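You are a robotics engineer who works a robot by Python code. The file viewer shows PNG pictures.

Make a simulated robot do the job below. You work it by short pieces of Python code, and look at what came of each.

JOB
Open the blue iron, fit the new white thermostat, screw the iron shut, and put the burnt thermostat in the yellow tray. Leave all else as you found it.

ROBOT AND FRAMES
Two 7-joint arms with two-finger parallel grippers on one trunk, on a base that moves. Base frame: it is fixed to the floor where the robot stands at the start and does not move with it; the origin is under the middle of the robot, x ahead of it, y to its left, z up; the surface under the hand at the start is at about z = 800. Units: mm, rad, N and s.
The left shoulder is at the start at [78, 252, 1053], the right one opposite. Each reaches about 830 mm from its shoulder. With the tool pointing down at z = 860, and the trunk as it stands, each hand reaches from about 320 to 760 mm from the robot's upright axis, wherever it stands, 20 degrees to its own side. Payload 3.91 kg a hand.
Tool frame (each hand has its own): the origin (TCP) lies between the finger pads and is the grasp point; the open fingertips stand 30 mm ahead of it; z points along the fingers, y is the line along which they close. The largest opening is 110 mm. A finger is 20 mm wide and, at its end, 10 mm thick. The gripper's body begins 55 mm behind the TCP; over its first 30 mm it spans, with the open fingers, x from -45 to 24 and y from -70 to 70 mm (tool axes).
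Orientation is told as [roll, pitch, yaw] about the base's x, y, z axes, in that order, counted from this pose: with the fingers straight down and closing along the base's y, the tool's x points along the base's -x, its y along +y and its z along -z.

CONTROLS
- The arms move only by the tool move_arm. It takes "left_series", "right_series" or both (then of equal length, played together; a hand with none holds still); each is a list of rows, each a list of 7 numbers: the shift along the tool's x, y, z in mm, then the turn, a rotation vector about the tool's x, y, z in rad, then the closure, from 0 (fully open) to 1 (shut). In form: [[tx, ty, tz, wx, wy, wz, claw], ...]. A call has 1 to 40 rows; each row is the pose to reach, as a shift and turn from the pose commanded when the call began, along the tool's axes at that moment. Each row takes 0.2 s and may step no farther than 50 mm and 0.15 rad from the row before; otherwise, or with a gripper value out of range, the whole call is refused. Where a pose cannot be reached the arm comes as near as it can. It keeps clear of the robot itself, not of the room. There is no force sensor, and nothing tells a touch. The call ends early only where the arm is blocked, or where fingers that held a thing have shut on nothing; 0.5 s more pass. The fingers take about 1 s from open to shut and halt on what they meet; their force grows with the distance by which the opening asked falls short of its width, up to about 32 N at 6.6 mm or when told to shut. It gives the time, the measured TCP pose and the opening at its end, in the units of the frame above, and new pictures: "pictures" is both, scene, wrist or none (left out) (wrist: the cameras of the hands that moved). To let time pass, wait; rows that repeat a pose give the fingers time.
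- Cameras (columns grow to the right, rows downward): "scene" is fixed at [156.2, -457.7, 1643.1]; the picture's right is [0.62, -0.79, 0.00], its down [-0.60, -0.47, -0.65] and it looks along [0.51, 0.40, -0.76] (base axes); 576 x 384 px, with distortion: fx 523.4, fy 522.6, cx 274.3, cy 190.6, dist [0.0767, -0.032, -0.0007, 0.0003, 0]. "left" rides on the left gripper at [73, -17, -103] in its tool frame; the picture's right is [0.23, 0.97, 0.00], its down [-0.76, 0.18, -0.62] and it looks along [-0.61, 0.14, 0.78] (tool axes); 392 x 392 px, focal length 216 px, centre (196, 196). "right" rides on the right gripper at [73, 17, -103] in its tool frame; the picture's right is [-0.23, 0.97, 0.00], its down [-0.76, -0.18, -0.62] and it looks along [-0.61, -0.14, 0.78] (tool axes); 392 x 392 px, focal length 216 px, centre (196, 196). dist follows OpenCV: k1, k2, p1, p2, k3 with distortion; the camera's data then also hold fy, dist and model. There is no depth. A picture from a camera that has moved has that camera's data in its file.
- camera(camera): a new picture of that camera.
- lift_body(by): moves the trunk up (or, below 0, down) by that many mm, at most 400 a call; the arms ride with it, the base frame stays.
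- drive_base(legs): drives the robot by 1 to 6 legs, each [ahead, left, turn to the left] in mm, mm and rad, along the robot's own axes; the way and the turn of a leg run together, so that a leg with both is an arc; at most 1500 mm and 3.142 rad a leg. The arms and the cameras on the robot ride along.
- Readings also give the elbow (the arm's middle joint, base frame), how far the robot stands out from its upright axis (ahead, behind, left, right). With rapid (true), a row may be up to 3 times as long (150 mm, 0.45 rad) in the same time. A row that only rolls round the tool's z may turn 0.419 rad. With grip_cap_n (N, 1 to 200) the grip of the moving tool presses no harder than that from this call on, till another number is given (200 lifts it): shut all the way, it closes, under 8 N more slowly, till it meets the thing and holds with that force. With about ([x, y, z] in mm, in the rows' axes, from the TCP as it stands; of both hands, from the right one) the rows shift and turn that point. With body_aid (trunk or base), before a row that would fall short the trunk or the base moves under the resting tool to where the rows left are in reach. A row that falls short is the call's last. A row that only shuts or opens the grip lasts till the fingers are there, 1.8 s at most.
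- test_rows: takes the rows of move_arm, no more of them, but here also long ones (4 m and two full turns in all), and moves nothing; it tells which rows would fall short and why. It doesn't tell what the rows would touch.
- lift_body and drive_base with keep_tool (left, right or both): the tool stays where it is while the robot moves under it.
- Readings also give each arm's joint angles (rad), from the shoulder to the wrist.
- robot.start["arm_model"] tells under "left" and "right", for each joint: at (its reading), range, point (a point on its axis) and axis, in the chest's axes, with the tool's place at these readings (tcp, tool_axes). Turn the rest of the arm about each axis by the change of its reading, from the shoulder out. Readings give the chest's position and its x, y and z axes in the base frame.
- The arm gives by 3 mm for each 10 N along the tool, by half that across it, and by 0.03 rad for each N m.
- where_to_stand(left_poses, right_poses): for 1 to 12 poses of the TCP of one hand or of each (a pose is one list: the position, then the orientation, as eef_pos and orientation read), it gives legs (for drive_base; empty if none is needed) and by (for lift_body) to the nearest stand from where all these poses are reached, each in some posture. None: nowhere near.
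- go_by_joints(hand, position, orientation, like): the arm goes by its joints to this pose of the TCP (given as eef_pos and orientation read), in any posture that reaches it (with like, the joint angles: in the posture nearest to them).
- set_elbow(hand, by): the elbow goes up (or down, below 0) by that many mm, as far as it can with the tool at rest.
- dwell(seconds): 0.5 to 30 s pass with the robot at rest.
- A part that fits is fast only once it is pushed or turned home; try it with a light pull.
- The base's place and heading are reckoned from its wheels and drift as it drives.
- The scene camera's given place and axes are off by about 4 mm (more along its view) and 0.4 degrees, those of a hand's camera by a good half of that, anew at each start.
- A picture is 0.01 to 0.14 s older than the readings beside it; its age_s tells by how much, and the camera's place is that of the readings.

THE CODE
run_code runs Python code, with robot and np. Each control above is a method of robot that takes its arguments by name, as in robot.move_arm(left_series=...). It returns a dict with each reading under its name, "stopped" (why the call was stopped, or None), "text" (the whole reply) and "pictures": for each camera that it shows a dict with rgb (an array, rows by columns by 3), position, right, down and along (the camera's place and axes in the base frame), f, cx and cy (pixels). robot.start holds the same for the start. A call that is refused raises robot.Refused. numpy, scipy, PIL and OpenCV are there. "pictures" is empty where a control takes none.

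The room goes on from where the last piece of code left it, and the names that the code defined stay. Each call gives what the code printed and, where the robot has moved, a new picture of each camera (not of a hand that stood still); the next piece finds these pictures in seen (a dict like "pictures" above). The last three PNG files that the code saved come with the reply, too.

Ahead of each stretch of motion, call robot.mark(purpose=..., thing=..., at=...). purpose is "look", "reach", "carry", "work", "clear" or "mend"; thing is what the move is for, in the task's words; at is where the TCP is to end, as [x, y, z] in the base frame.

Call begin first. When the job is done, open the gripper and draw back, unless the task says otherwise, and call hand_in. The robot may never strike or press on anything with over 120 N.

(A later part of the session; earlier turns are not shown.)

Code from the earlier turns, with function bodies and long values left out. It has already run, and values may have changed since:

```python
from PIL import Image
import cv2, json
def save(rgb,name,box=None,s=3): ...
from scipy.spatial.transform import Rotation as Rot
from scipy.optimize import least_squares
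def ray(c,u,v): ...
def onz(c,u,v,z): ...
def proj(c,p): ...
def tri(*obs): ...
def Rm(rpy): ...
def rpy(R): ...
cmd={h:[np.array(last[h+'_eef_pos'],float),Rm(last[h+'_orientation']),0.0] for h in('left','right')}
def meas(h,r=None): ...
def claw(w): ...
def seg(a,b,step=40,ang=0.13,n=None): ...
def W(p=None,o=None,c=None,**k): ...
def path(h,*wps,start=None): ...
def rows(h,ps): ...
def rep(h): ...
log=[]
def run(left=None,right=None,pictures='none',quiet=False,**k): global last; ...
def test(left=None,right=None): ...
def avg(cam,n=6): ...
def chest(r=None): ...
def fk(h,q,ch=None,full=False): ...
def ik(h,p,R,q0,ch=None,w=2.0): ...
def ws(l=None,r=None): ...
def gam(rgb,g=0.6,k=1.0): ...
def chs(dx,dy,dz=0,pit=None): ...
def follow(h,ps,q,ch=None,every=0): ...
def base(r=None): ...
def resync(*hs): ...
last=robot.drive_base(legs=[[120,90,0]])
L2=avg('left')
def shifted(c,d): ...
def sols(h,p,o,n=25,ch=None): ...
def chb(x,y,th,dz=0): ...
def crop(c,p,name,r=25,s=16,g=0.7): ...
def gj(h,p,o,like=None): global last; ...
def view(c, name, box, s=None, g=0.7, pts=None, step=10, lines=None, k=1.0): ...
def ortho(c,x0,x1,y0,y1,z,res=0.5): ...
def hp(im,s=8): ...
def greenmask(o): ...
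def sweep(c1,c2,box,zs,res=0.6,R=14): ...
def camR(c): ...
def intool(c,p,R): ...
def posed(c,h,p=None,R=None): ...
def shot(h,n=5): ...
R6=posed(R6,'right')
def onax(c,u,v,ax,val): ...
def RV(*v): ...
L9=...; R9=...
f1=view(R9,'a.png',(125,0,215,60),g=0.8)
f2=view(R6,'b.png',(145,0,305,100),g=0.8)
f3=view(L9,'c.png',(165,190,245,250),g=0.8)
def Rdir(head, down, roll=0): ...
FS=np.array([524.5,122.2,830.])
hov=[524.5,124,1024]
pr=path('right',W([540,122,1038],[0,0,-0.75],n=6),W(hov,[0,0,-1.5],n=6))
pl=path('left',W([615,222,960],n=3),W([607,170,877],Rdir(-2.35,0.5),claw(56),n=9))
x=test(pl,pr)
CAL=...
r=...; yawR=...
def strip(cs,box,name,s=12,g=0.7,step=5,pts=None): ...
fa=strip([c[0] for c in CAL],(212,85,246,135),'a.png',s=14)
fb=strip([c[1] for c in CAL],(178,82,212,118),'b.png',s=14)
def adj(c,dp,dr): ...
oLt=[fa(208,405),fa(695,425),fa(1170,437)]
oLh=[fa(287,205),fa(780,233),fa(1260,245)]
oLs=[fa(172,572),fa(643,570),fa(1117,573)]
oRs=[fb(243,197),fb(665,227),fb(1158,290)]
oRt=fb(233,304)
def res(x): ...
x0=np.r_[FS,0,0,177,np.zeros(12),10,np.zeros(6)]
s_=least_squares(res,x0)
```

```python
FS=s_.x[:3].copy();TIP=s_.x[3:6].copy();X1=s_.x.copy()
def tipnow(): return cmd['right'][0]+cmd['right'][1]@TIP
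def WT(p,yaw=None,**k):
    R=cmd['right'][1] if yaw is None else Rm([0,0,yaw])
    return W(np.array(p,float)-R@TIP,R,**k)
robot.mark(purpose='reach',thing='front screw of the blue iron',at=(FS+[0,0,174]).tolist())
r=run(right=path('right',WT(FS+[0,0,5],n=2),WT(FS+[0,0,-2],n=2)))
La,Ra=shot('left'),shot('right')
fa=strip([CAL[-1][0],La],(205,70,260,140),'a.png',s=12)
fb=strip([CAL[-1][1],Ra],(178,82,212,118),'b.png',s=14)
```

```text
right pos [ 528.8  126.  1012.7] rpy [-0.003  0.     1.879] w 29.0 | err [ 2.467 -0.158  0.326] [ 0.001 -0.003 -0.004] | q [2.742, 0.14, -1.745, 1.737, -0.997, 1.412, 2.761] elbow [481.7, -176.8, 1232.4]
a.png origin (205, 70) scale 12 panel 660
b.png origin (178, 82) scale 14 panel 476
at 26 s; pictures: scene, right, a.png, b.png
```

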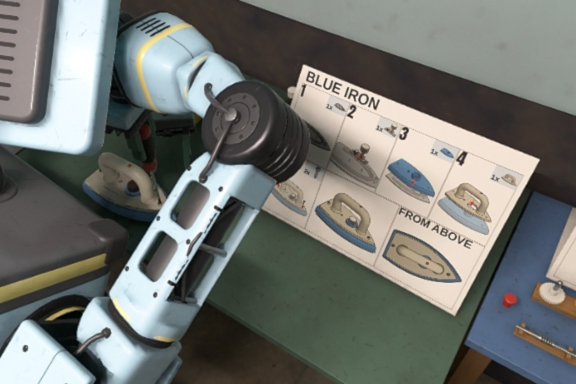

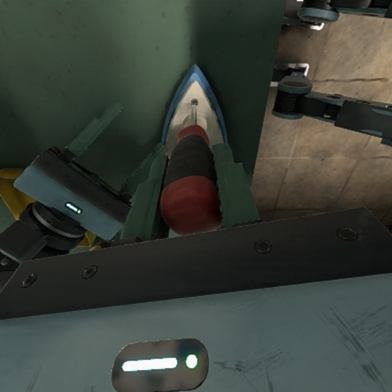

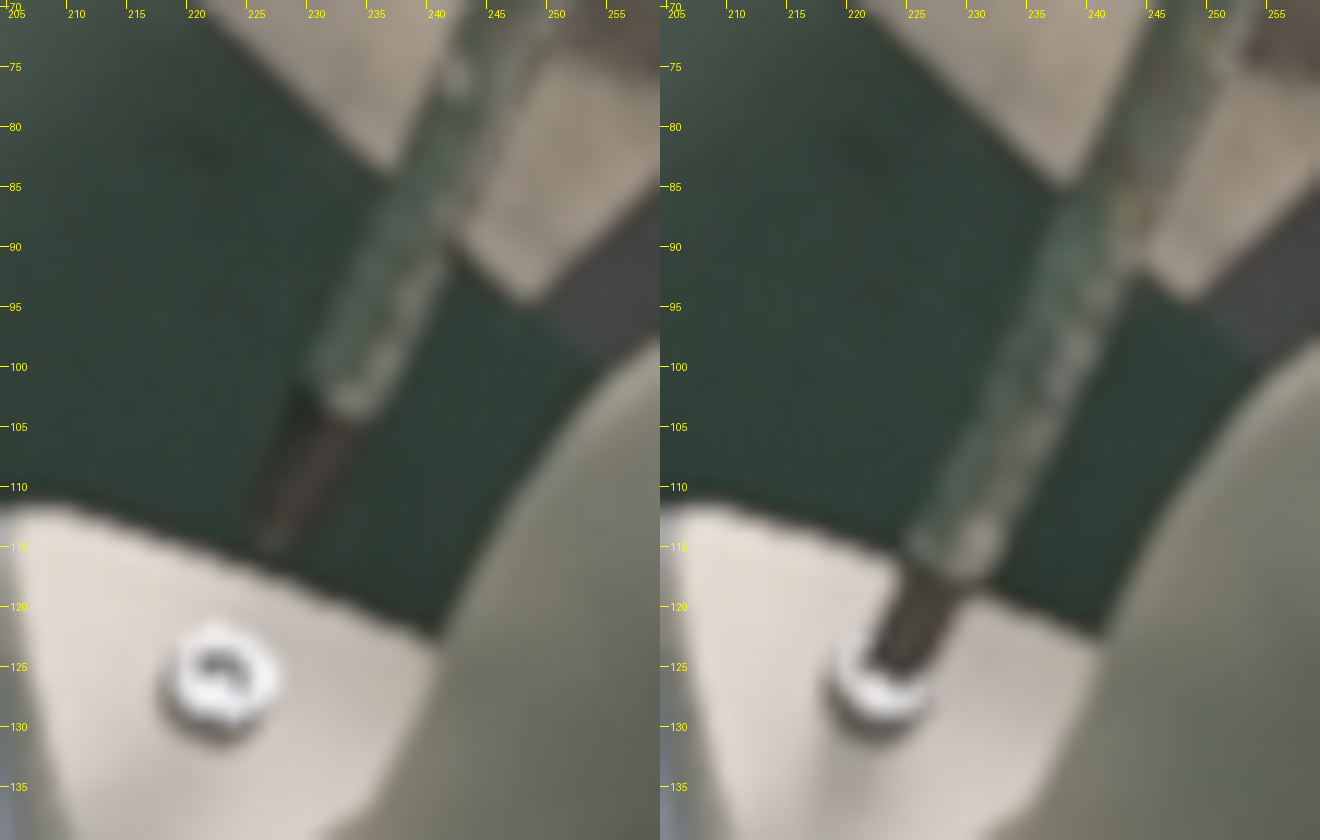

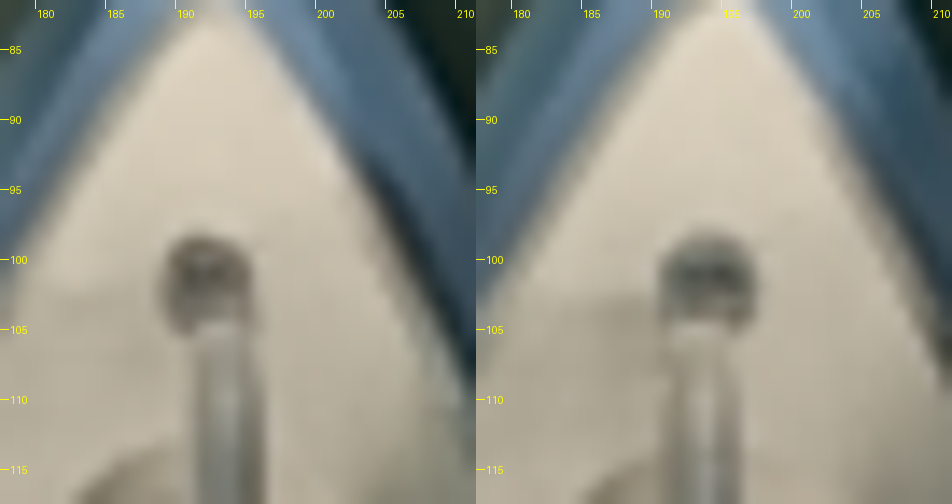

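```python
def turn(dyaw,dz=0,step=0.4,pre=None,post=None,quiet=False):
    """roll the right tool about the screwdriver's tip; dyaw>0 is anticlockwise from above. pre/post: lists of z shifts (mm, up +) before/after"""
    global last,yawR
    n=int(np.ceil(abs(dyaw)/step-1e-9));rs=[];z=0
    for d in (pre or []): z+=d;rs.append([0,0,-z,0,0,0,1])
    for i in range(1,n+1): rs.append([0,0,-(z+dz*i/n),0,0,-dyaw*i/n,1])
    z+=dz
    for d in (post or []): z+=d;rs.append([0,0,-z,0,0,-dyaw,1])
    rs=[[float(v) for v in x] for x in rs]
    tp=tipnow()-cmd['right'][1][:,2]*z
    r=robot.move_arm(right_series=rs,about=[float(TIP[0]),float(TIP[1]),0.0]);last=r;log.append(r)
    yawR+=dyaw;R=cmd['right'][1]@RV(0,0,-dyaw);cmd['right'][1]=R;cmd['right'][0]=tp-R@TIP
    if r['stopped']: print('STOPPED',r['stopped'],r['text'])
    if not quiet: rep('right');print('yaw',round(yawR,2),'tip',tipnow(),'t',r['clock'])
    return r
robot.mark(purpose='work',thing='front screw of the blue iron',at=cmd['right'][0].tolist())
r=turn(1.2,pre=[-3])
Lb,Rb=shot('left'),shot('right')
fa=strip([La,Lb],(195,80,250,140),'a.png',s=12)
fb=strip([Ra,Rb],(178,82,212,118),'b.png',s=14)
```

```text
right pos [ 530.5  128.4 1011.8] rpy [0.    0.002 3.085] w 28.8 | err [2.755 1.501 2.426] [-0.    -0.002  0.002] | q [2.573, 0.152, -1.573, 1.731, -1.143, 1.566, 1.637] elbow [507.2, -178.9, 1188.0]
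yaw -3.2 tip [526.497 127.56  833.749] t 27.8
a.png origin (195, 80) scale 12 panel 660
b.png origin (178, 82) scale 14 panel 476
at 28 s; pictures: scene, right, a.png, b.png
```

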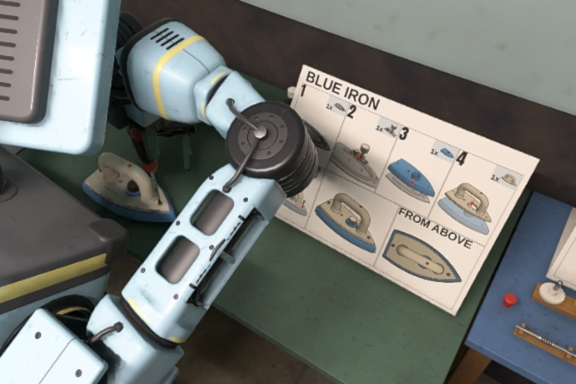

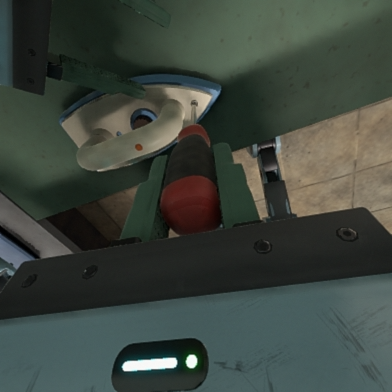

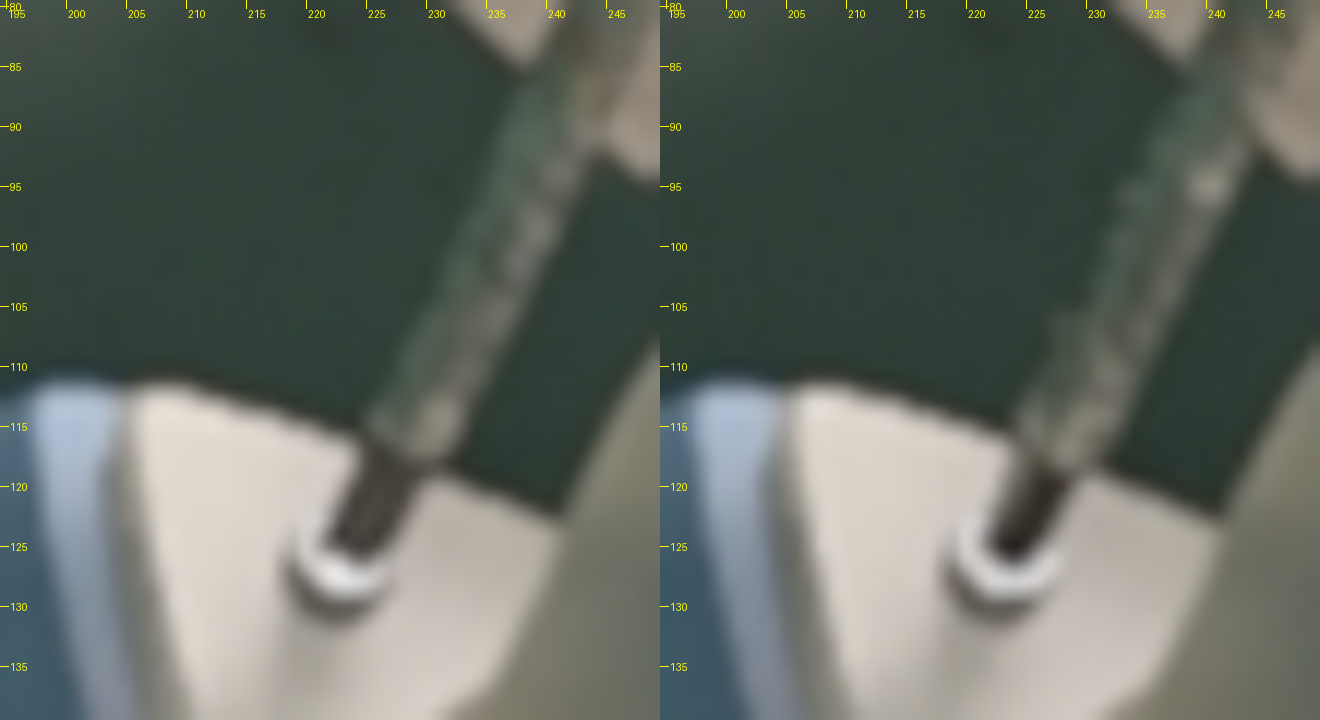

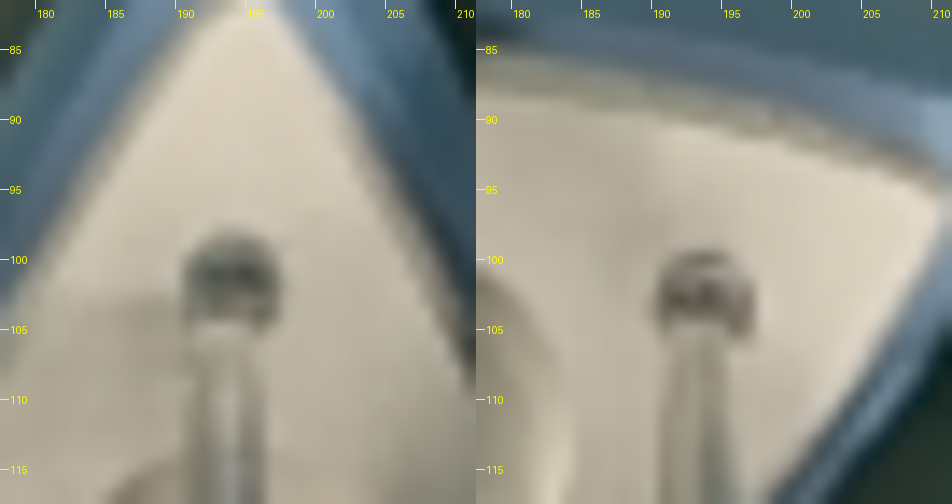

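```python
r=turn(4.4,dz=0.4)
Lc,Rc=shot('left'),shot('right')
fa=strip([Lb,Lc],(195,80,250,140),'a.png',s=12)
fb=strip([Ra,Rb,Rc],(155,85,235,240),'b.png',s=6,step=10)
```

```text
right pos [ 529.2  126.9 1010.4] rpy [-0.001  0.003  1.202] w 28.8 | err [3.716 0.324 0.626] [-0.003  0.     0.002] | q [2.344, 0.126, -1.33, 1.735, -1.323, 1.798, -2.683] elbow [527.7, -172.4, 1126.8]
yaw 1.2 tip [526.497 127.56  834.149] t 30.4
a.png origin (195, 80) scale 12 panel 660
b.png origin (155, 85) scale 6 panel 480
at 30 s; pictures: scene, right, a.png, b.png
```

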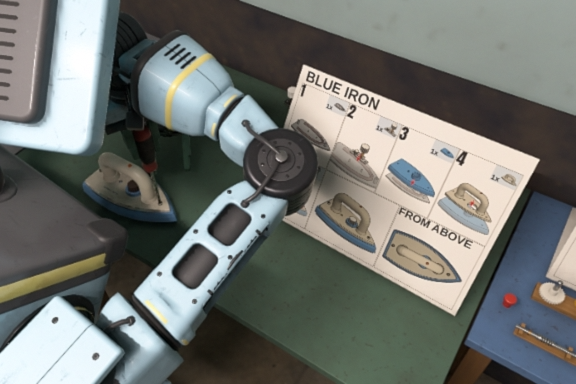

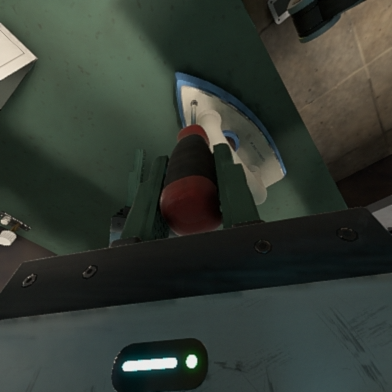

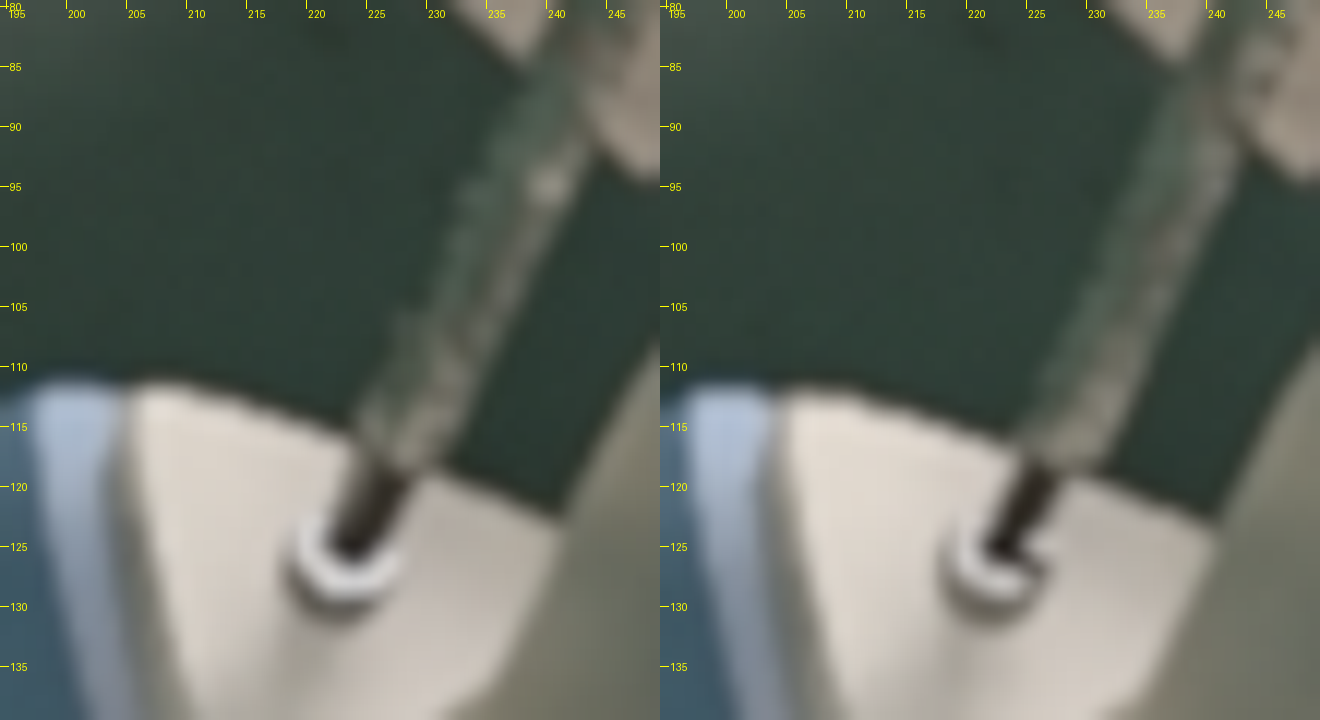

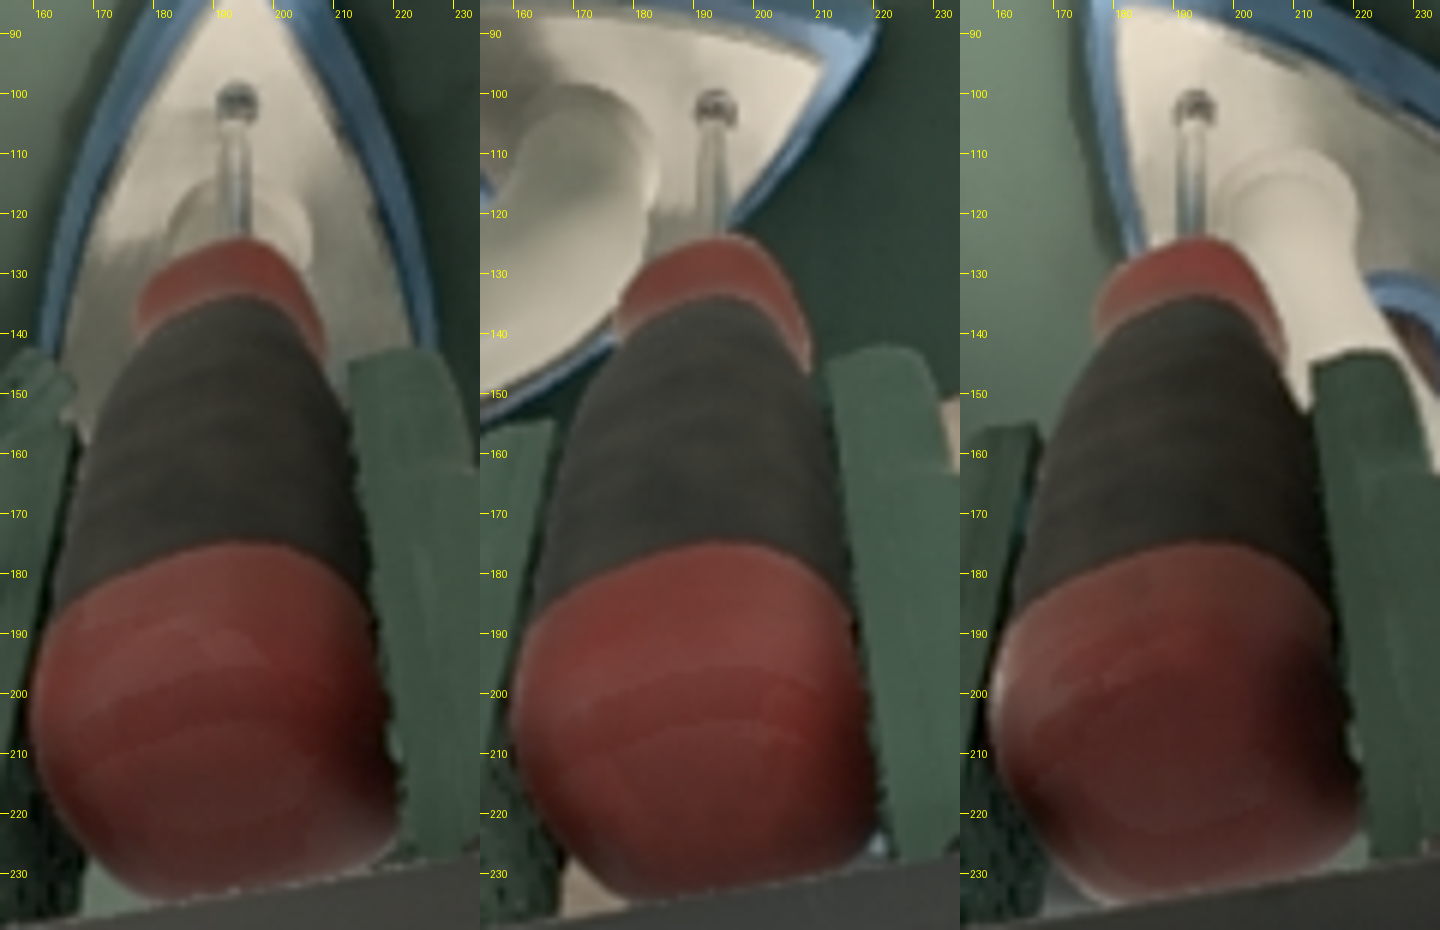

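```python
r=turn(-5.6,pre=[9])
Ld,Rd=shot('left',10),shot('right',10)
fa=strip([CAL[2][0],Ld],(203,100,243,140),'a.png',s=18,g=1.2)
fb=strip([CAL[2][1],Rd],(178,82,212,118),'b.png',s=18)
```

```text
right pos [ 529.1  126.  1018.2] rpy [-0.002  0.001  1.884] w 28.9 | err [ 2.767 -0.158 -0.574] [-0.    -0.002  0.001] | q [2.899, 0.105, -1.904, 1.731, -0.834, 1.288, 2.646] elbow [454.0, -165.6, 1272.8]
yaw -4.4 tip [526.497 127.56  843.149] t 33.9
a.png origin (203, 100) scale 18 panel 720
b.png origin (178, 82) scale 18 panel 612
at 34 s; pictures: scene, right, a.png, b.png
```

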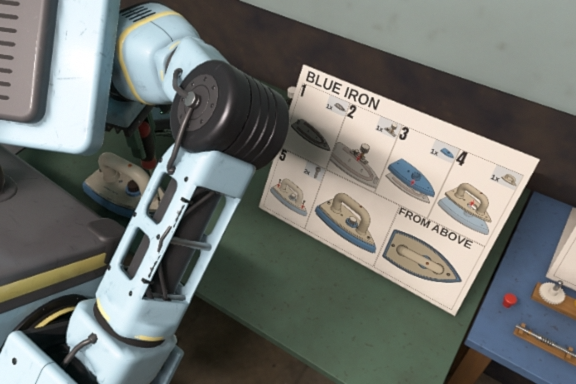

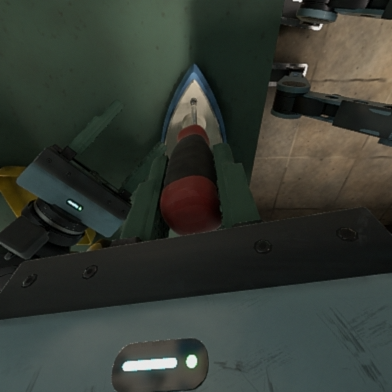

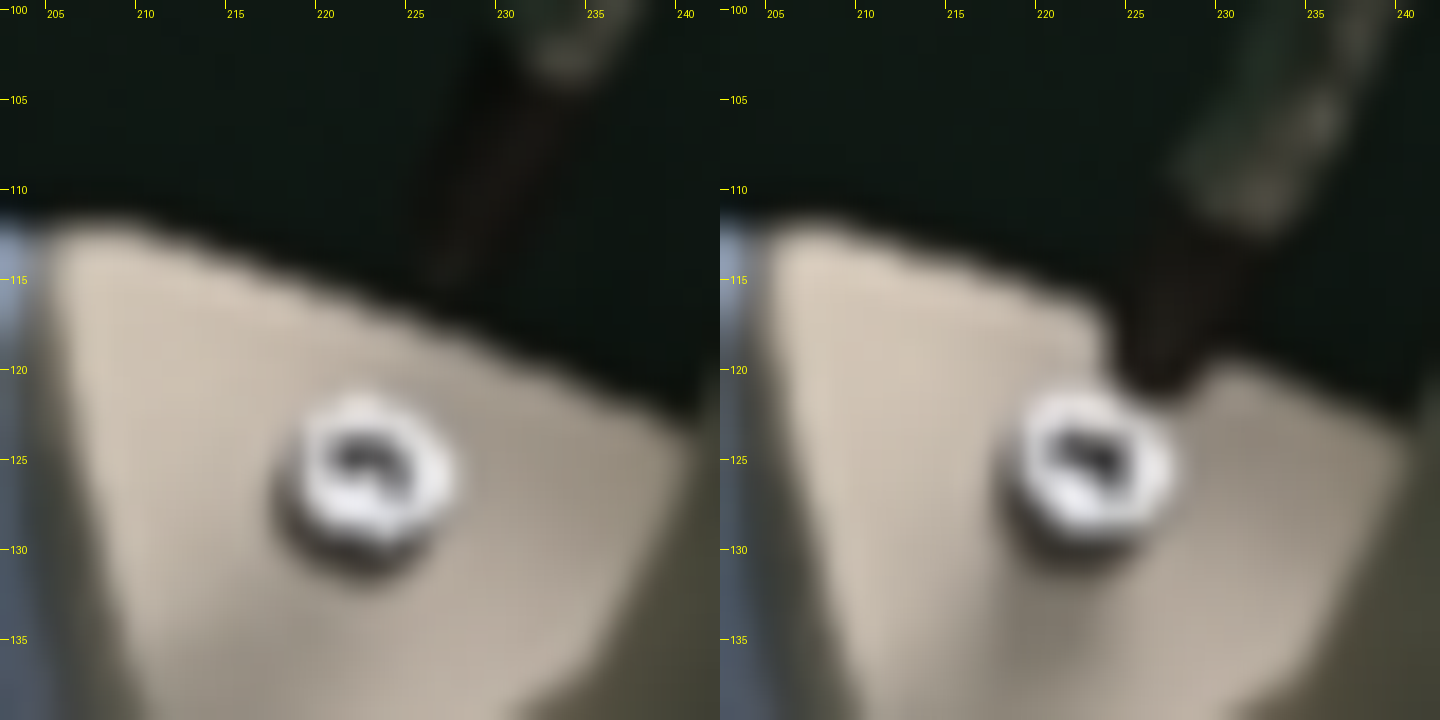

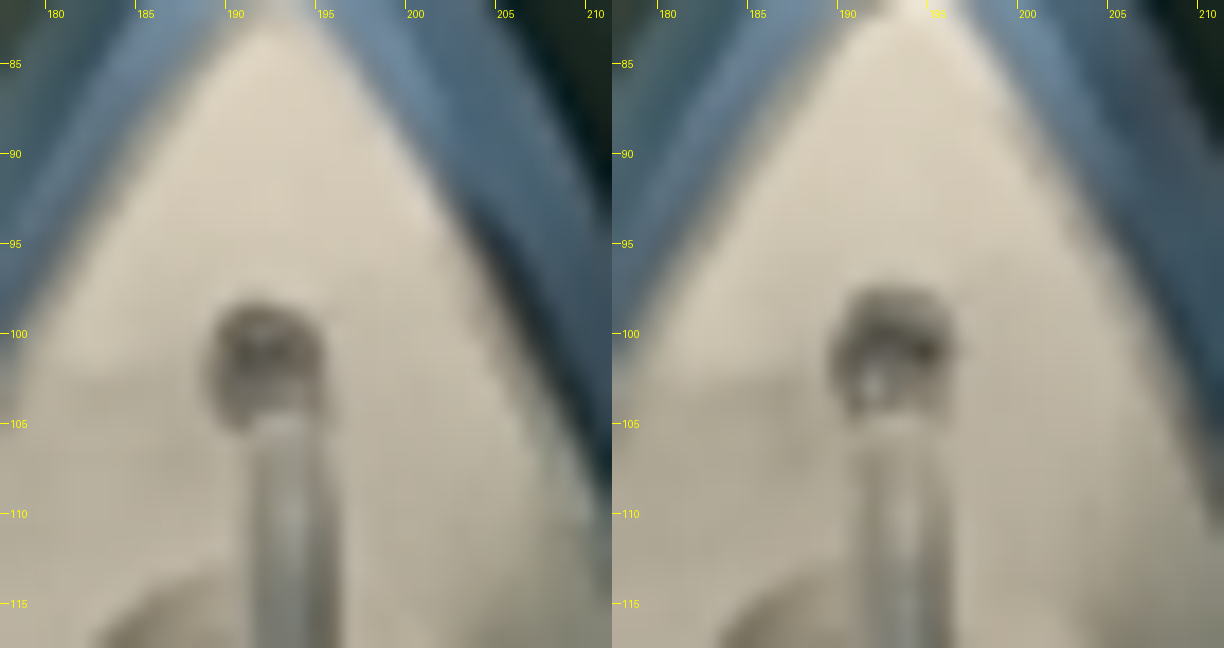

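```python
def seq(items,quiet=True):
    """items: (tip position, yaw) per row; rolls go about the tip"""
    global last,yawR
    p0,R0_,_=cmd['right'];t0=tipnow();rs=[]
    for p,y in items: rs.append([*map(float,R0_.T@(np.array(p)-t0)),0.,0.,float(-(y-yawR)),1.])
    r=robot.move_arm(right_series=rs,about=[float(TIP[0]),float(TIP[1]),0.0]);last=r;log.append(r)
    R=R0_@RV(0,0,-(y-yawR));yawR=y;cmd['right'][1]=R;cmd['right'][0]=np.array(p)-R@TIP
    if r['stopped']: print('STOPPED',r['stopped'],r['text'])
    pm,Rm_=meas('right')
    print('yaw',round(yawR,2),'tip',tipnow(),'err',pm-cmd['right'][0],Rot.from_matrix(Rm_@R.T).as_rotvec(),'q7',r['right_joint angles'][6],'w',r['right_width'],'t',r['clock'])
    return r
def sweepto(p0,y0,p1,y1,step=0.41):
    n=int(np.ceil(abs(y1-y0)/step));p0=np.array(p0,float);p1=np.array(p1,float)
    return [(p0+(p1-p0)*i/n,y0+(y1-y0)*i/n) for i in range(1,n+1)]
YA,YB=-4.45,1.25
OA=np.array([0.7,-0.5,0]);OB=np.array([-0.2,0.2,0]);Z=np.array([0,0,1.])
def out_stroke(S,rise,d=0.6,press=5,rewind=True):
    a=S+OA+Z*(rise-press);b=S+OB+Z*(rise+d-press)
    it=[(S+OA+Z*(rise+2),yawR),(a,yawR)]+sweepto(a,yawR,b,YB)
    seq(it);c=(shot('left',3),shot('right',2))
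    if rewind:
        u=S+OB+Z*(rise+d+3.5)
        seq([(u,YB)]+sweepto(u,YB,S+OA+Z*(rise+d+3.5),YA))
    return c
hist=[]
rise=0.6
for i in range(2):
    c=out_stroke(FS,rise);rise+=0.6;hist.append((c,shot('left')))
fa=strip([CAL[2][0],Ld]+[h[1] for h in hist],(203,100,243,140),'a.png',s=10,g=1.0)
fb=strip([Lb,Lc]+[h[0][0] for h in hist],(203,100,243,140),'b.png',s=10,g=1.0)
```

```text
yaw 1.25 tip [526.297 127.76  834.949] err [ 2.066 -0.227  1.626] [-0.002 -0.002 -0.003] q7 -2.716 w 28.9 t 37.8
yaw -4.45 tip [527.197 127.06  843.449] err [2.737 0.532 1.126] [ 0.003 -0.006 -0.007] q7 2.686 w 28.9 t 41.2
yaw 1.25 tip [526.297 127.76  835.549] err [ 3.166 -0.627  2.726] [-0.    -0.003 -0.003] q7 -2.717 w 28.9 t 44.9
yaw -4.45 tip [527.197 127.06  844.049] err [ 3.937 -0.268  1.226] [ 0.002 -0.006 -0.006] q7 2.693 w 28.9 t 48.3
a.png origin (203, 100) scale 10 panel 400
b.png origin (203, 100) scale 10 panel 400
at 48 s; pictures: scene, right, a.png, b.png
```

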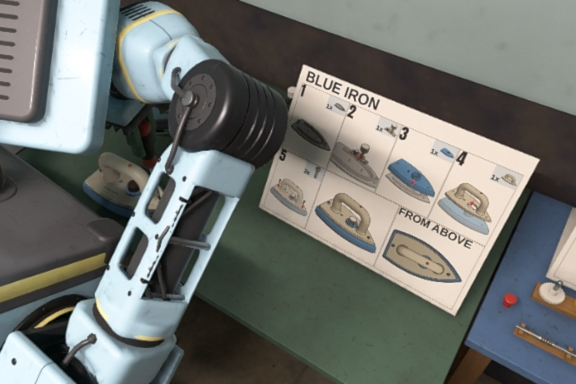

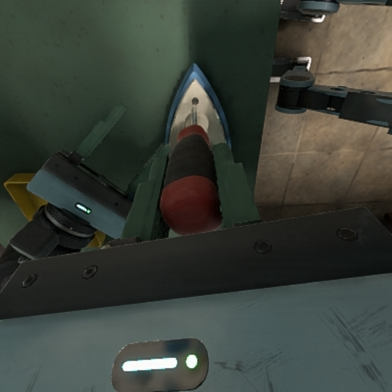

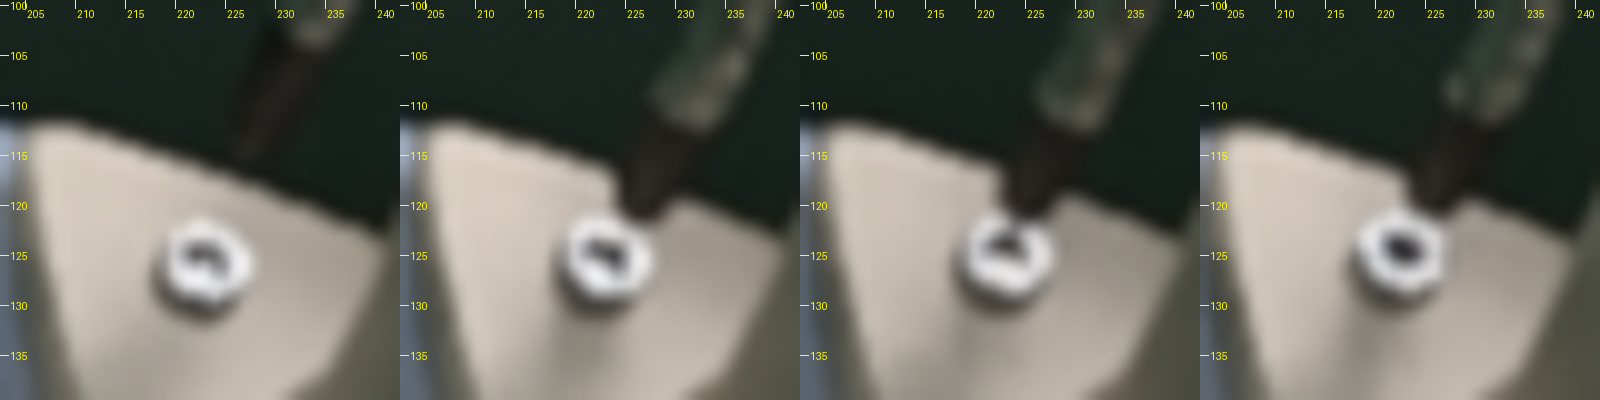

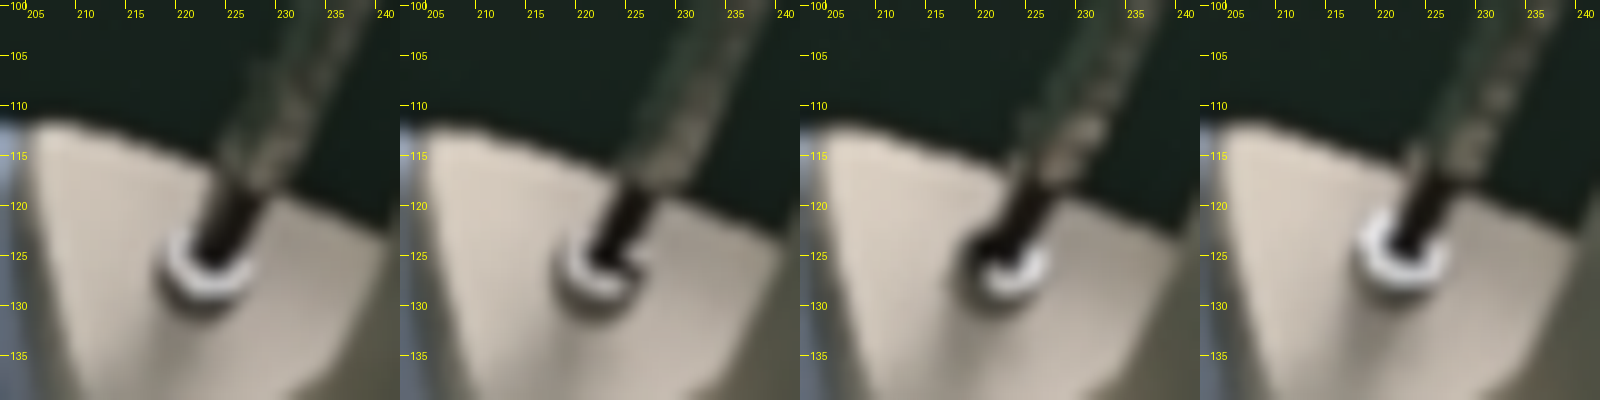

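```python
def gray(c): return np.asarray(c['rgb'],np.float32).mean(2)
def track(c0,c1,box,R=6,up=8):
    u0,v0,u1,v1=box
    a=cv2.resize(gray(c0)[v0:v1,u0:u1],None,fx=up,fy=up,interpolation=cv2.INTER_CUBIC)
    b=cv2.resize(gray(c1)[v0-R:v1+R,u0-R:u1+R],None,fx=up,fy=up,interpolation=cv2.INTER_CUBIC)
    m=cv2.matchTemplate(b,a,cv2.TM_CCOEFF_NORMED);_,mx,_,l=cv2.minMaxLoc(m)
    return np.array(l)/up-R,round(mx,2)
Lref=CAL[2][0]
def state(c):
    d,q=track(Lref,c,(192,108,215,135));h,q2=track(hist[1][1],c,(217,122,228,131));t,q3=track(Lref,c,(10,70,30,108),R=4)
    return d,h-d,q2,t
for c in [Lref,Ld]+[h[1] for h in hist]: print(state(c))
for i in range(3):
    prev=state(hist[-1][1])[1][1]
    c=out_stroke(FS,rise);rise+=0.6;hist.append((c,shot('left')))
    s=state(hist[-1][1]);print(s)
    if s[2]<0.75 or not(-1.2<s[1][1]-prev<-0.1): break
fa=strip([h[1] for h in hist[-4:]],(203,100,243,140),'a.png',s=10,g=1.0)
fb=strip([h[0][0] for h in hist[-4:]],(203,100,243,140),'b.png',s=10,g=1.0)
```

```text
(array([0., 0.]), array([0.25 , 0.625]), 0.91, array([0., 0.]))
(array([-0.25 ,  0.125]), array([0.75 , 0.375]), 0.94, array([ 0.25 , -0.125]))
(array([-0.375,  0.125]), array([ 0.75 , -0.125]), 0.86, array([0.25, 0.  ]))
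(array([-1.   ,  0.375]), array([ 1.   , -0.375]), 1.0, array([0.375, 0.125]))
yaw 1.25 tip [526.297 127.76  836.149] err [ 3.766 -1.527  2.026] [ 0.002 -0.005 -0.001] q7 -2.721 w 28.9 t 52.1
yaw -4.45 tip [527.197 127.06  844.649] err [ 2.237 -0.168  1.726] [ 0.002  0.001 -0.007] q7 2.697 w 28.9 t 55.5
(array([-1.375,  0.125]), array([ 1.125, -1.125]), 0.91, array([0.5, 0. ]))
yaw 1.25 tip [526.297 127.76  836.749] err [ 2.066 -0.027  2.026] [-0.005 -0.006 -0.001] q7 -2.721 w 28.9 t 59.3
yaw -4.45 tip [527.197 127.06  845.249] err [3.937 0.732 0.926] [ 0.001 -0.002 -0.002] q7 2.662 w 28.9 t 62.9
(array([-1.125,  0.125]), array([ 1.25, -1.25]), 0.94, array([0.125, 0.   ]))
yaw 1.25 tip [526.297 127.76  837.349] err [ 2.066 -0.527  2.326] [-0.001 -0.008 -0.   ] q7 -2.719 w 28.9 t 66.5
yaw -4.45 tip [527.197 127.06  845.849] err [ 2.937 -0.768  1.826] [ 0.001 -0.003 -0.006] q7 2.674 w 28.9 t 69.9
(array([-1.  ,  0.25]), array([ 1.375, -1.5  ]), 0.94, array([0.125, 0.125]))
a.png origin (203, 100) scale 10 panel 400
b.png origin (203, 100) scale 10 panel 400
at 70 s; pictures: scene, a.png, b.png
```

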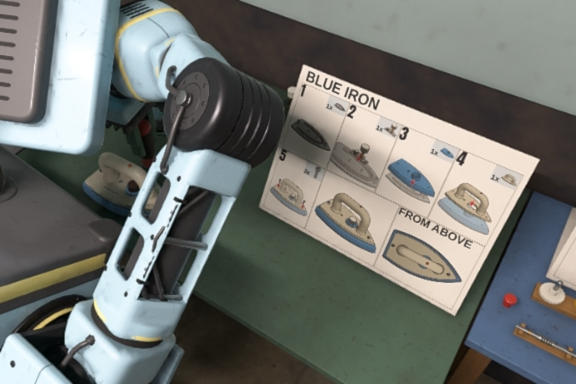

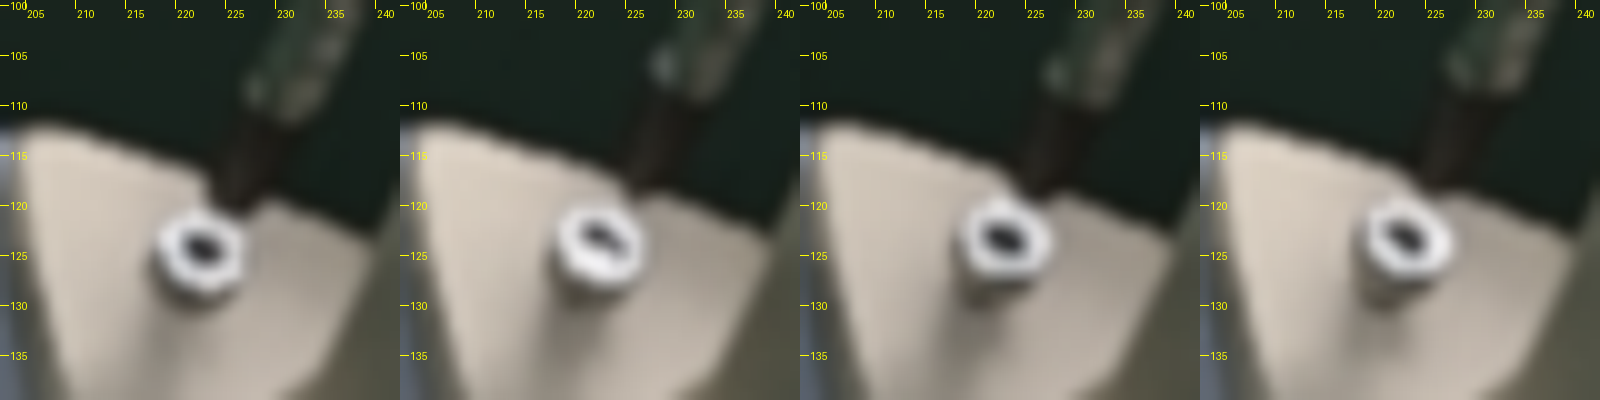

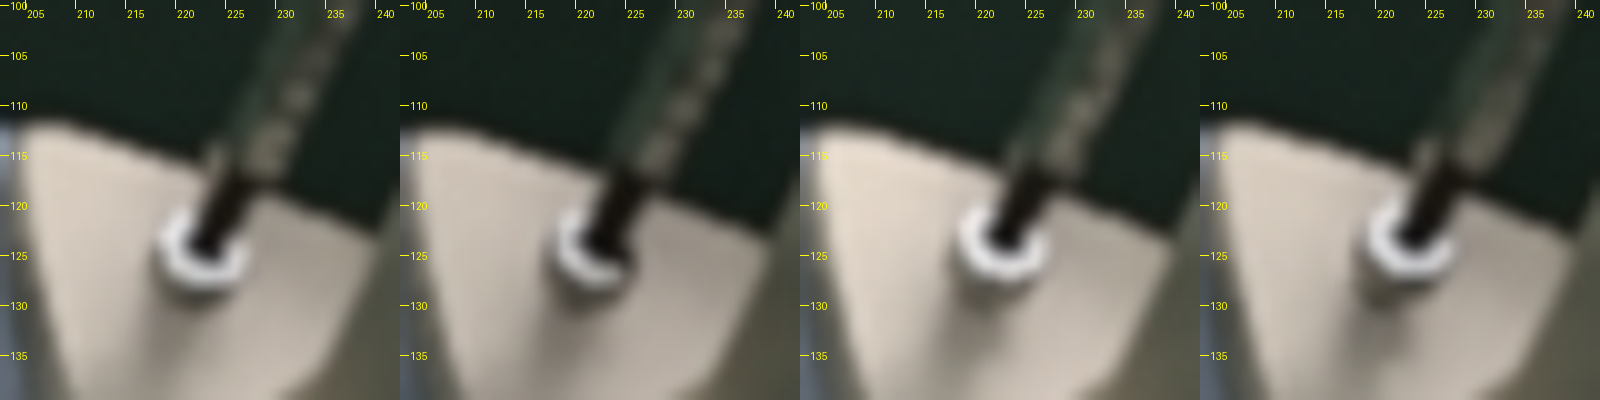

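```python
FS+= [0.7,-0.4,0]
print(proj(Lref,FS+Z)-proj(Lref,FS))
for i in range(2):
    prev=state(hist[-1][1])[1][1]
    c=out_stroke(FS,rise,d=0.55);rise+=0.55;hist.append((c,shot('left')))
    s=state(hist[-1][1]);print(s)
    if s[2]<0.75 or not(-1.2<s[1][1]-prev<-0.1): break
fa=strip([h[1] for h in hist[-4:]],(203,100,243,140),'a.png',s=10,g=1.0)
fb=strip([h[0][0] for h in hist[-4:]],(203,100,243,140),'b.png',s=10,g=1.0)
```

```text
[ 0.354 -0.726]
yaw 1.25 tip [526.997 127.36  837.899] err [ 3.466 -1.327  0.476] [ 0.     0.    -0.004] q7 -2.724 w 28.9 t 73.7
yaw -4.45 tip [527.897 126.66  846.399] err [ 2.737 -0.668  1.376] [-0.003  0.    -0.007] q7 2.686 w 28.9 t 77.2
(array([-1.,  0.]), array([ 1.5 , -1.75]), 0.91, array([ 0.125, -0.125]))
yaw 1.25 tip [526.997 127.36  838.449] err [3.666 0.373 0.326] [ 0.     0.    -0.001] q7 -2.723 w 28.9 t 80.9
yaw -4.45 tip [527.897 126.66  846.949] err [ 4.737 -1.068  0.326] [-0.002  0.001 -0.006] q7 2.679 w 28.9 t 84.4
(array([-1.125,  0.375]), array([ 1.75 , -1.375]), 0.97, array([0.375, 0.125]))
a.png origin (203, 100) scale 10 panel 400
b.png origin (203, 100) scale 10 panel 400
at 84 s; pictures: scene, a.png, b.png
```

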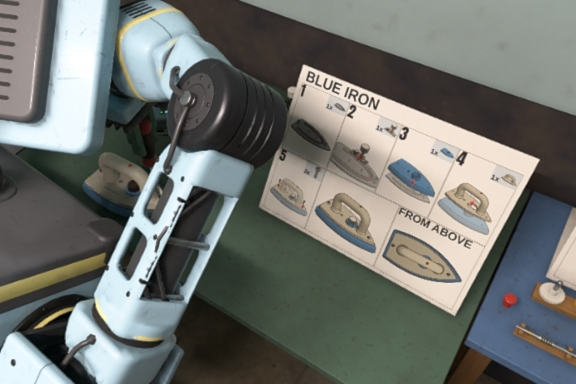

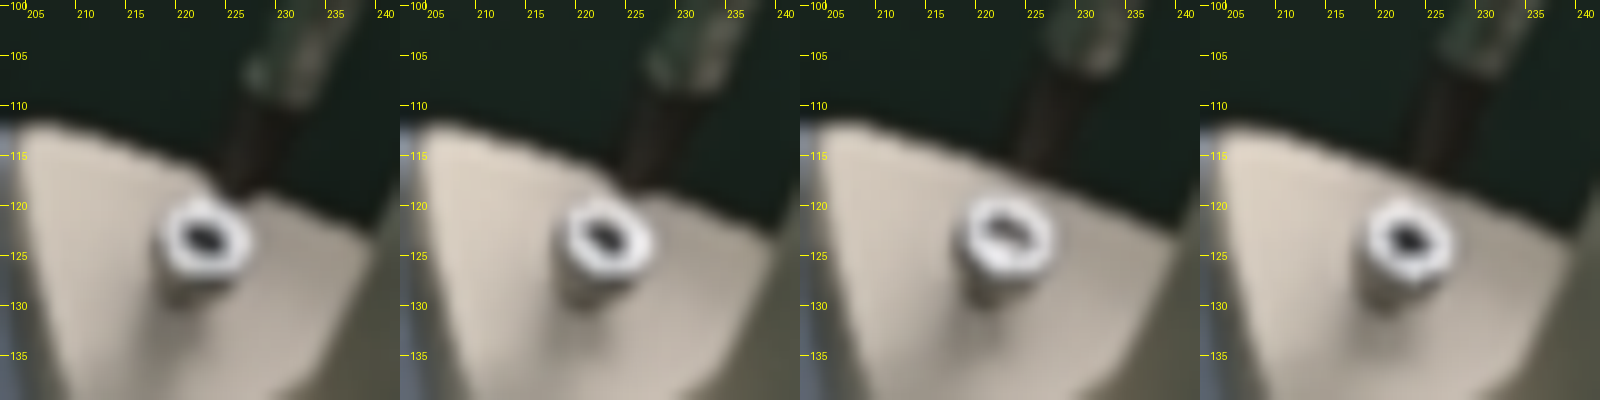

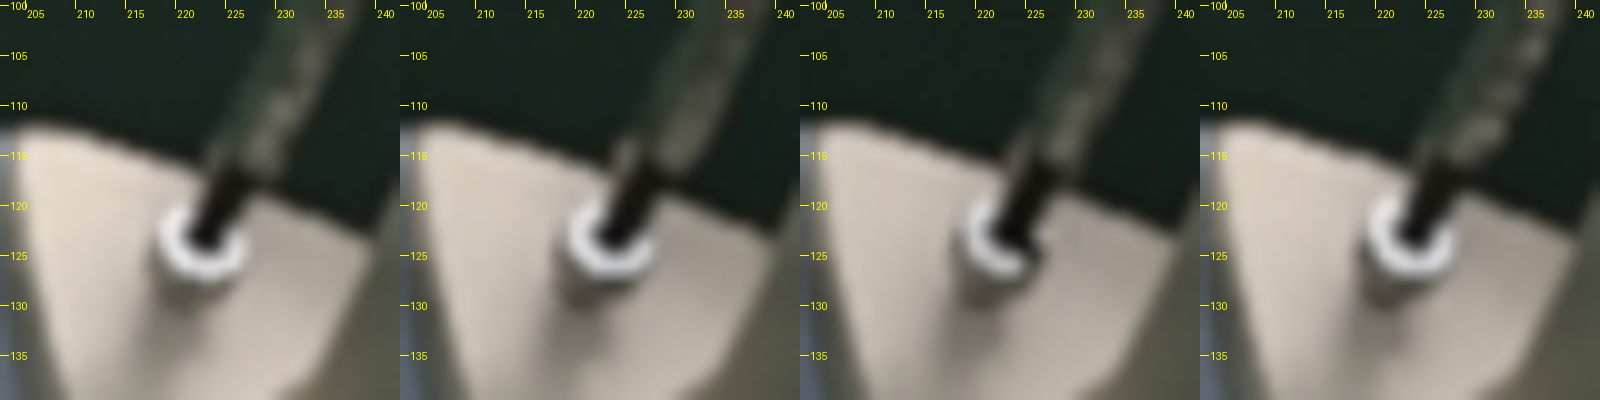

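```python
def headc(c,u,v,r=6):
    g=np.asarray(c['rgb'],np.float32);u=int(round(u));v=int(round(v));p=g[v-r:v+r+1,u-r:u+r+1]
    p=cv2.resize(p,None,fx=10,fy=10,interpolation=cv2.INTER_CUBIC)
    m=((p[...,2]>0.93*p[...,0])&(p[...,2]>150)).astype(np.uint8)
    pts=cv2.findNonZero(m);h=cv2.convexHull(pts);M=cv2.moments(h)
    return np.array([(M['m10']/M['m00']+.5)/10-.5+u-r,(M['m01']/M['m00']+.5)/10-.5+v-r]),round(M['m00']/100,1)
for n,c in [('0',Lref),('1',Ld)]+[(str(i+2)+k,x) for i,h in enumerate(hist) for k,x in(('e',h[0][0]),('',h[1]))]:
    d=state(c)[0];p,a=headc(c,223,124);print(n,p-d,a)
fb=strip([Ra,hist[-1][0][1],shot('right')],(155,85,235,240),'b.png',s=6,step=10)
for z in(805,815,830):
    print(z,'near',onz(L2,20,39,z),'far',onz(R6,215,86,z),'rear',onz(L2,99,58,z),onz(L2,104,123,z))
ims=[gam(ortho(c,450,600,70,330,830,0.3),0.7) for c in(L2,Rb)]
Image.fromarray(np.vstack(ims).astype(np.uint8)).save('a.png')
```

```text
0 [223.451 125.436] 62.0
1 [223.648 124.778] 62.4
2e [225.851 126.272] 16.6
2 [223.701 124.59 ] 57.5
3e [223.451 124.209] 52.9
3 [223.859 123.936] 63.3
4e [222.006 123.307] 26.5
4 [224.124 123.529] 65.9
5e [224.079 123.396] 53.6
5 [224.338 122.952] 60.9
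6e [224.314 123.253] 50.9
6 [224.476 122.818] 59.9
7e [222.477 122.93 ] 29.7
7 [224.566 122.682] 68.5
8e [224.623 123.124] 55.7
8 [224.768 122.963] 61.4
b.png origin (155, 85) scale 6 panel 480
805 near [474.097 198.209 805.   ] far [570.079 178.688 805.   ] rear [472.346 303.239 805.   ] [568.49  307.307 805.   ]
815 near [472.137 204.526 815.   ] far [567.91  178.383 815.   ] rear [470.434 306.701 815.   ] [563.965 310.658 815.   ]
830 near [469.198 214.001 830.   ] far [564.656 177.925 830.   ] rear [467.565 311.894 830.   ] [557.177 315.685 830.   ]
code7:4: RuntimeWarning: invalid value encountered in power
  def gam(rgb,g=0.6,k=1.0): return np.clip(255*(np.asarray(rgb,float)*k/255)**g,0,255)
code40:14: RuntimeWarning: invalid value encountered in cast
  Image.fromarray(np.vstack(ims).astype(np.uint8)).save('a.png')
at 84 s; pictures: b.png, a.png
```

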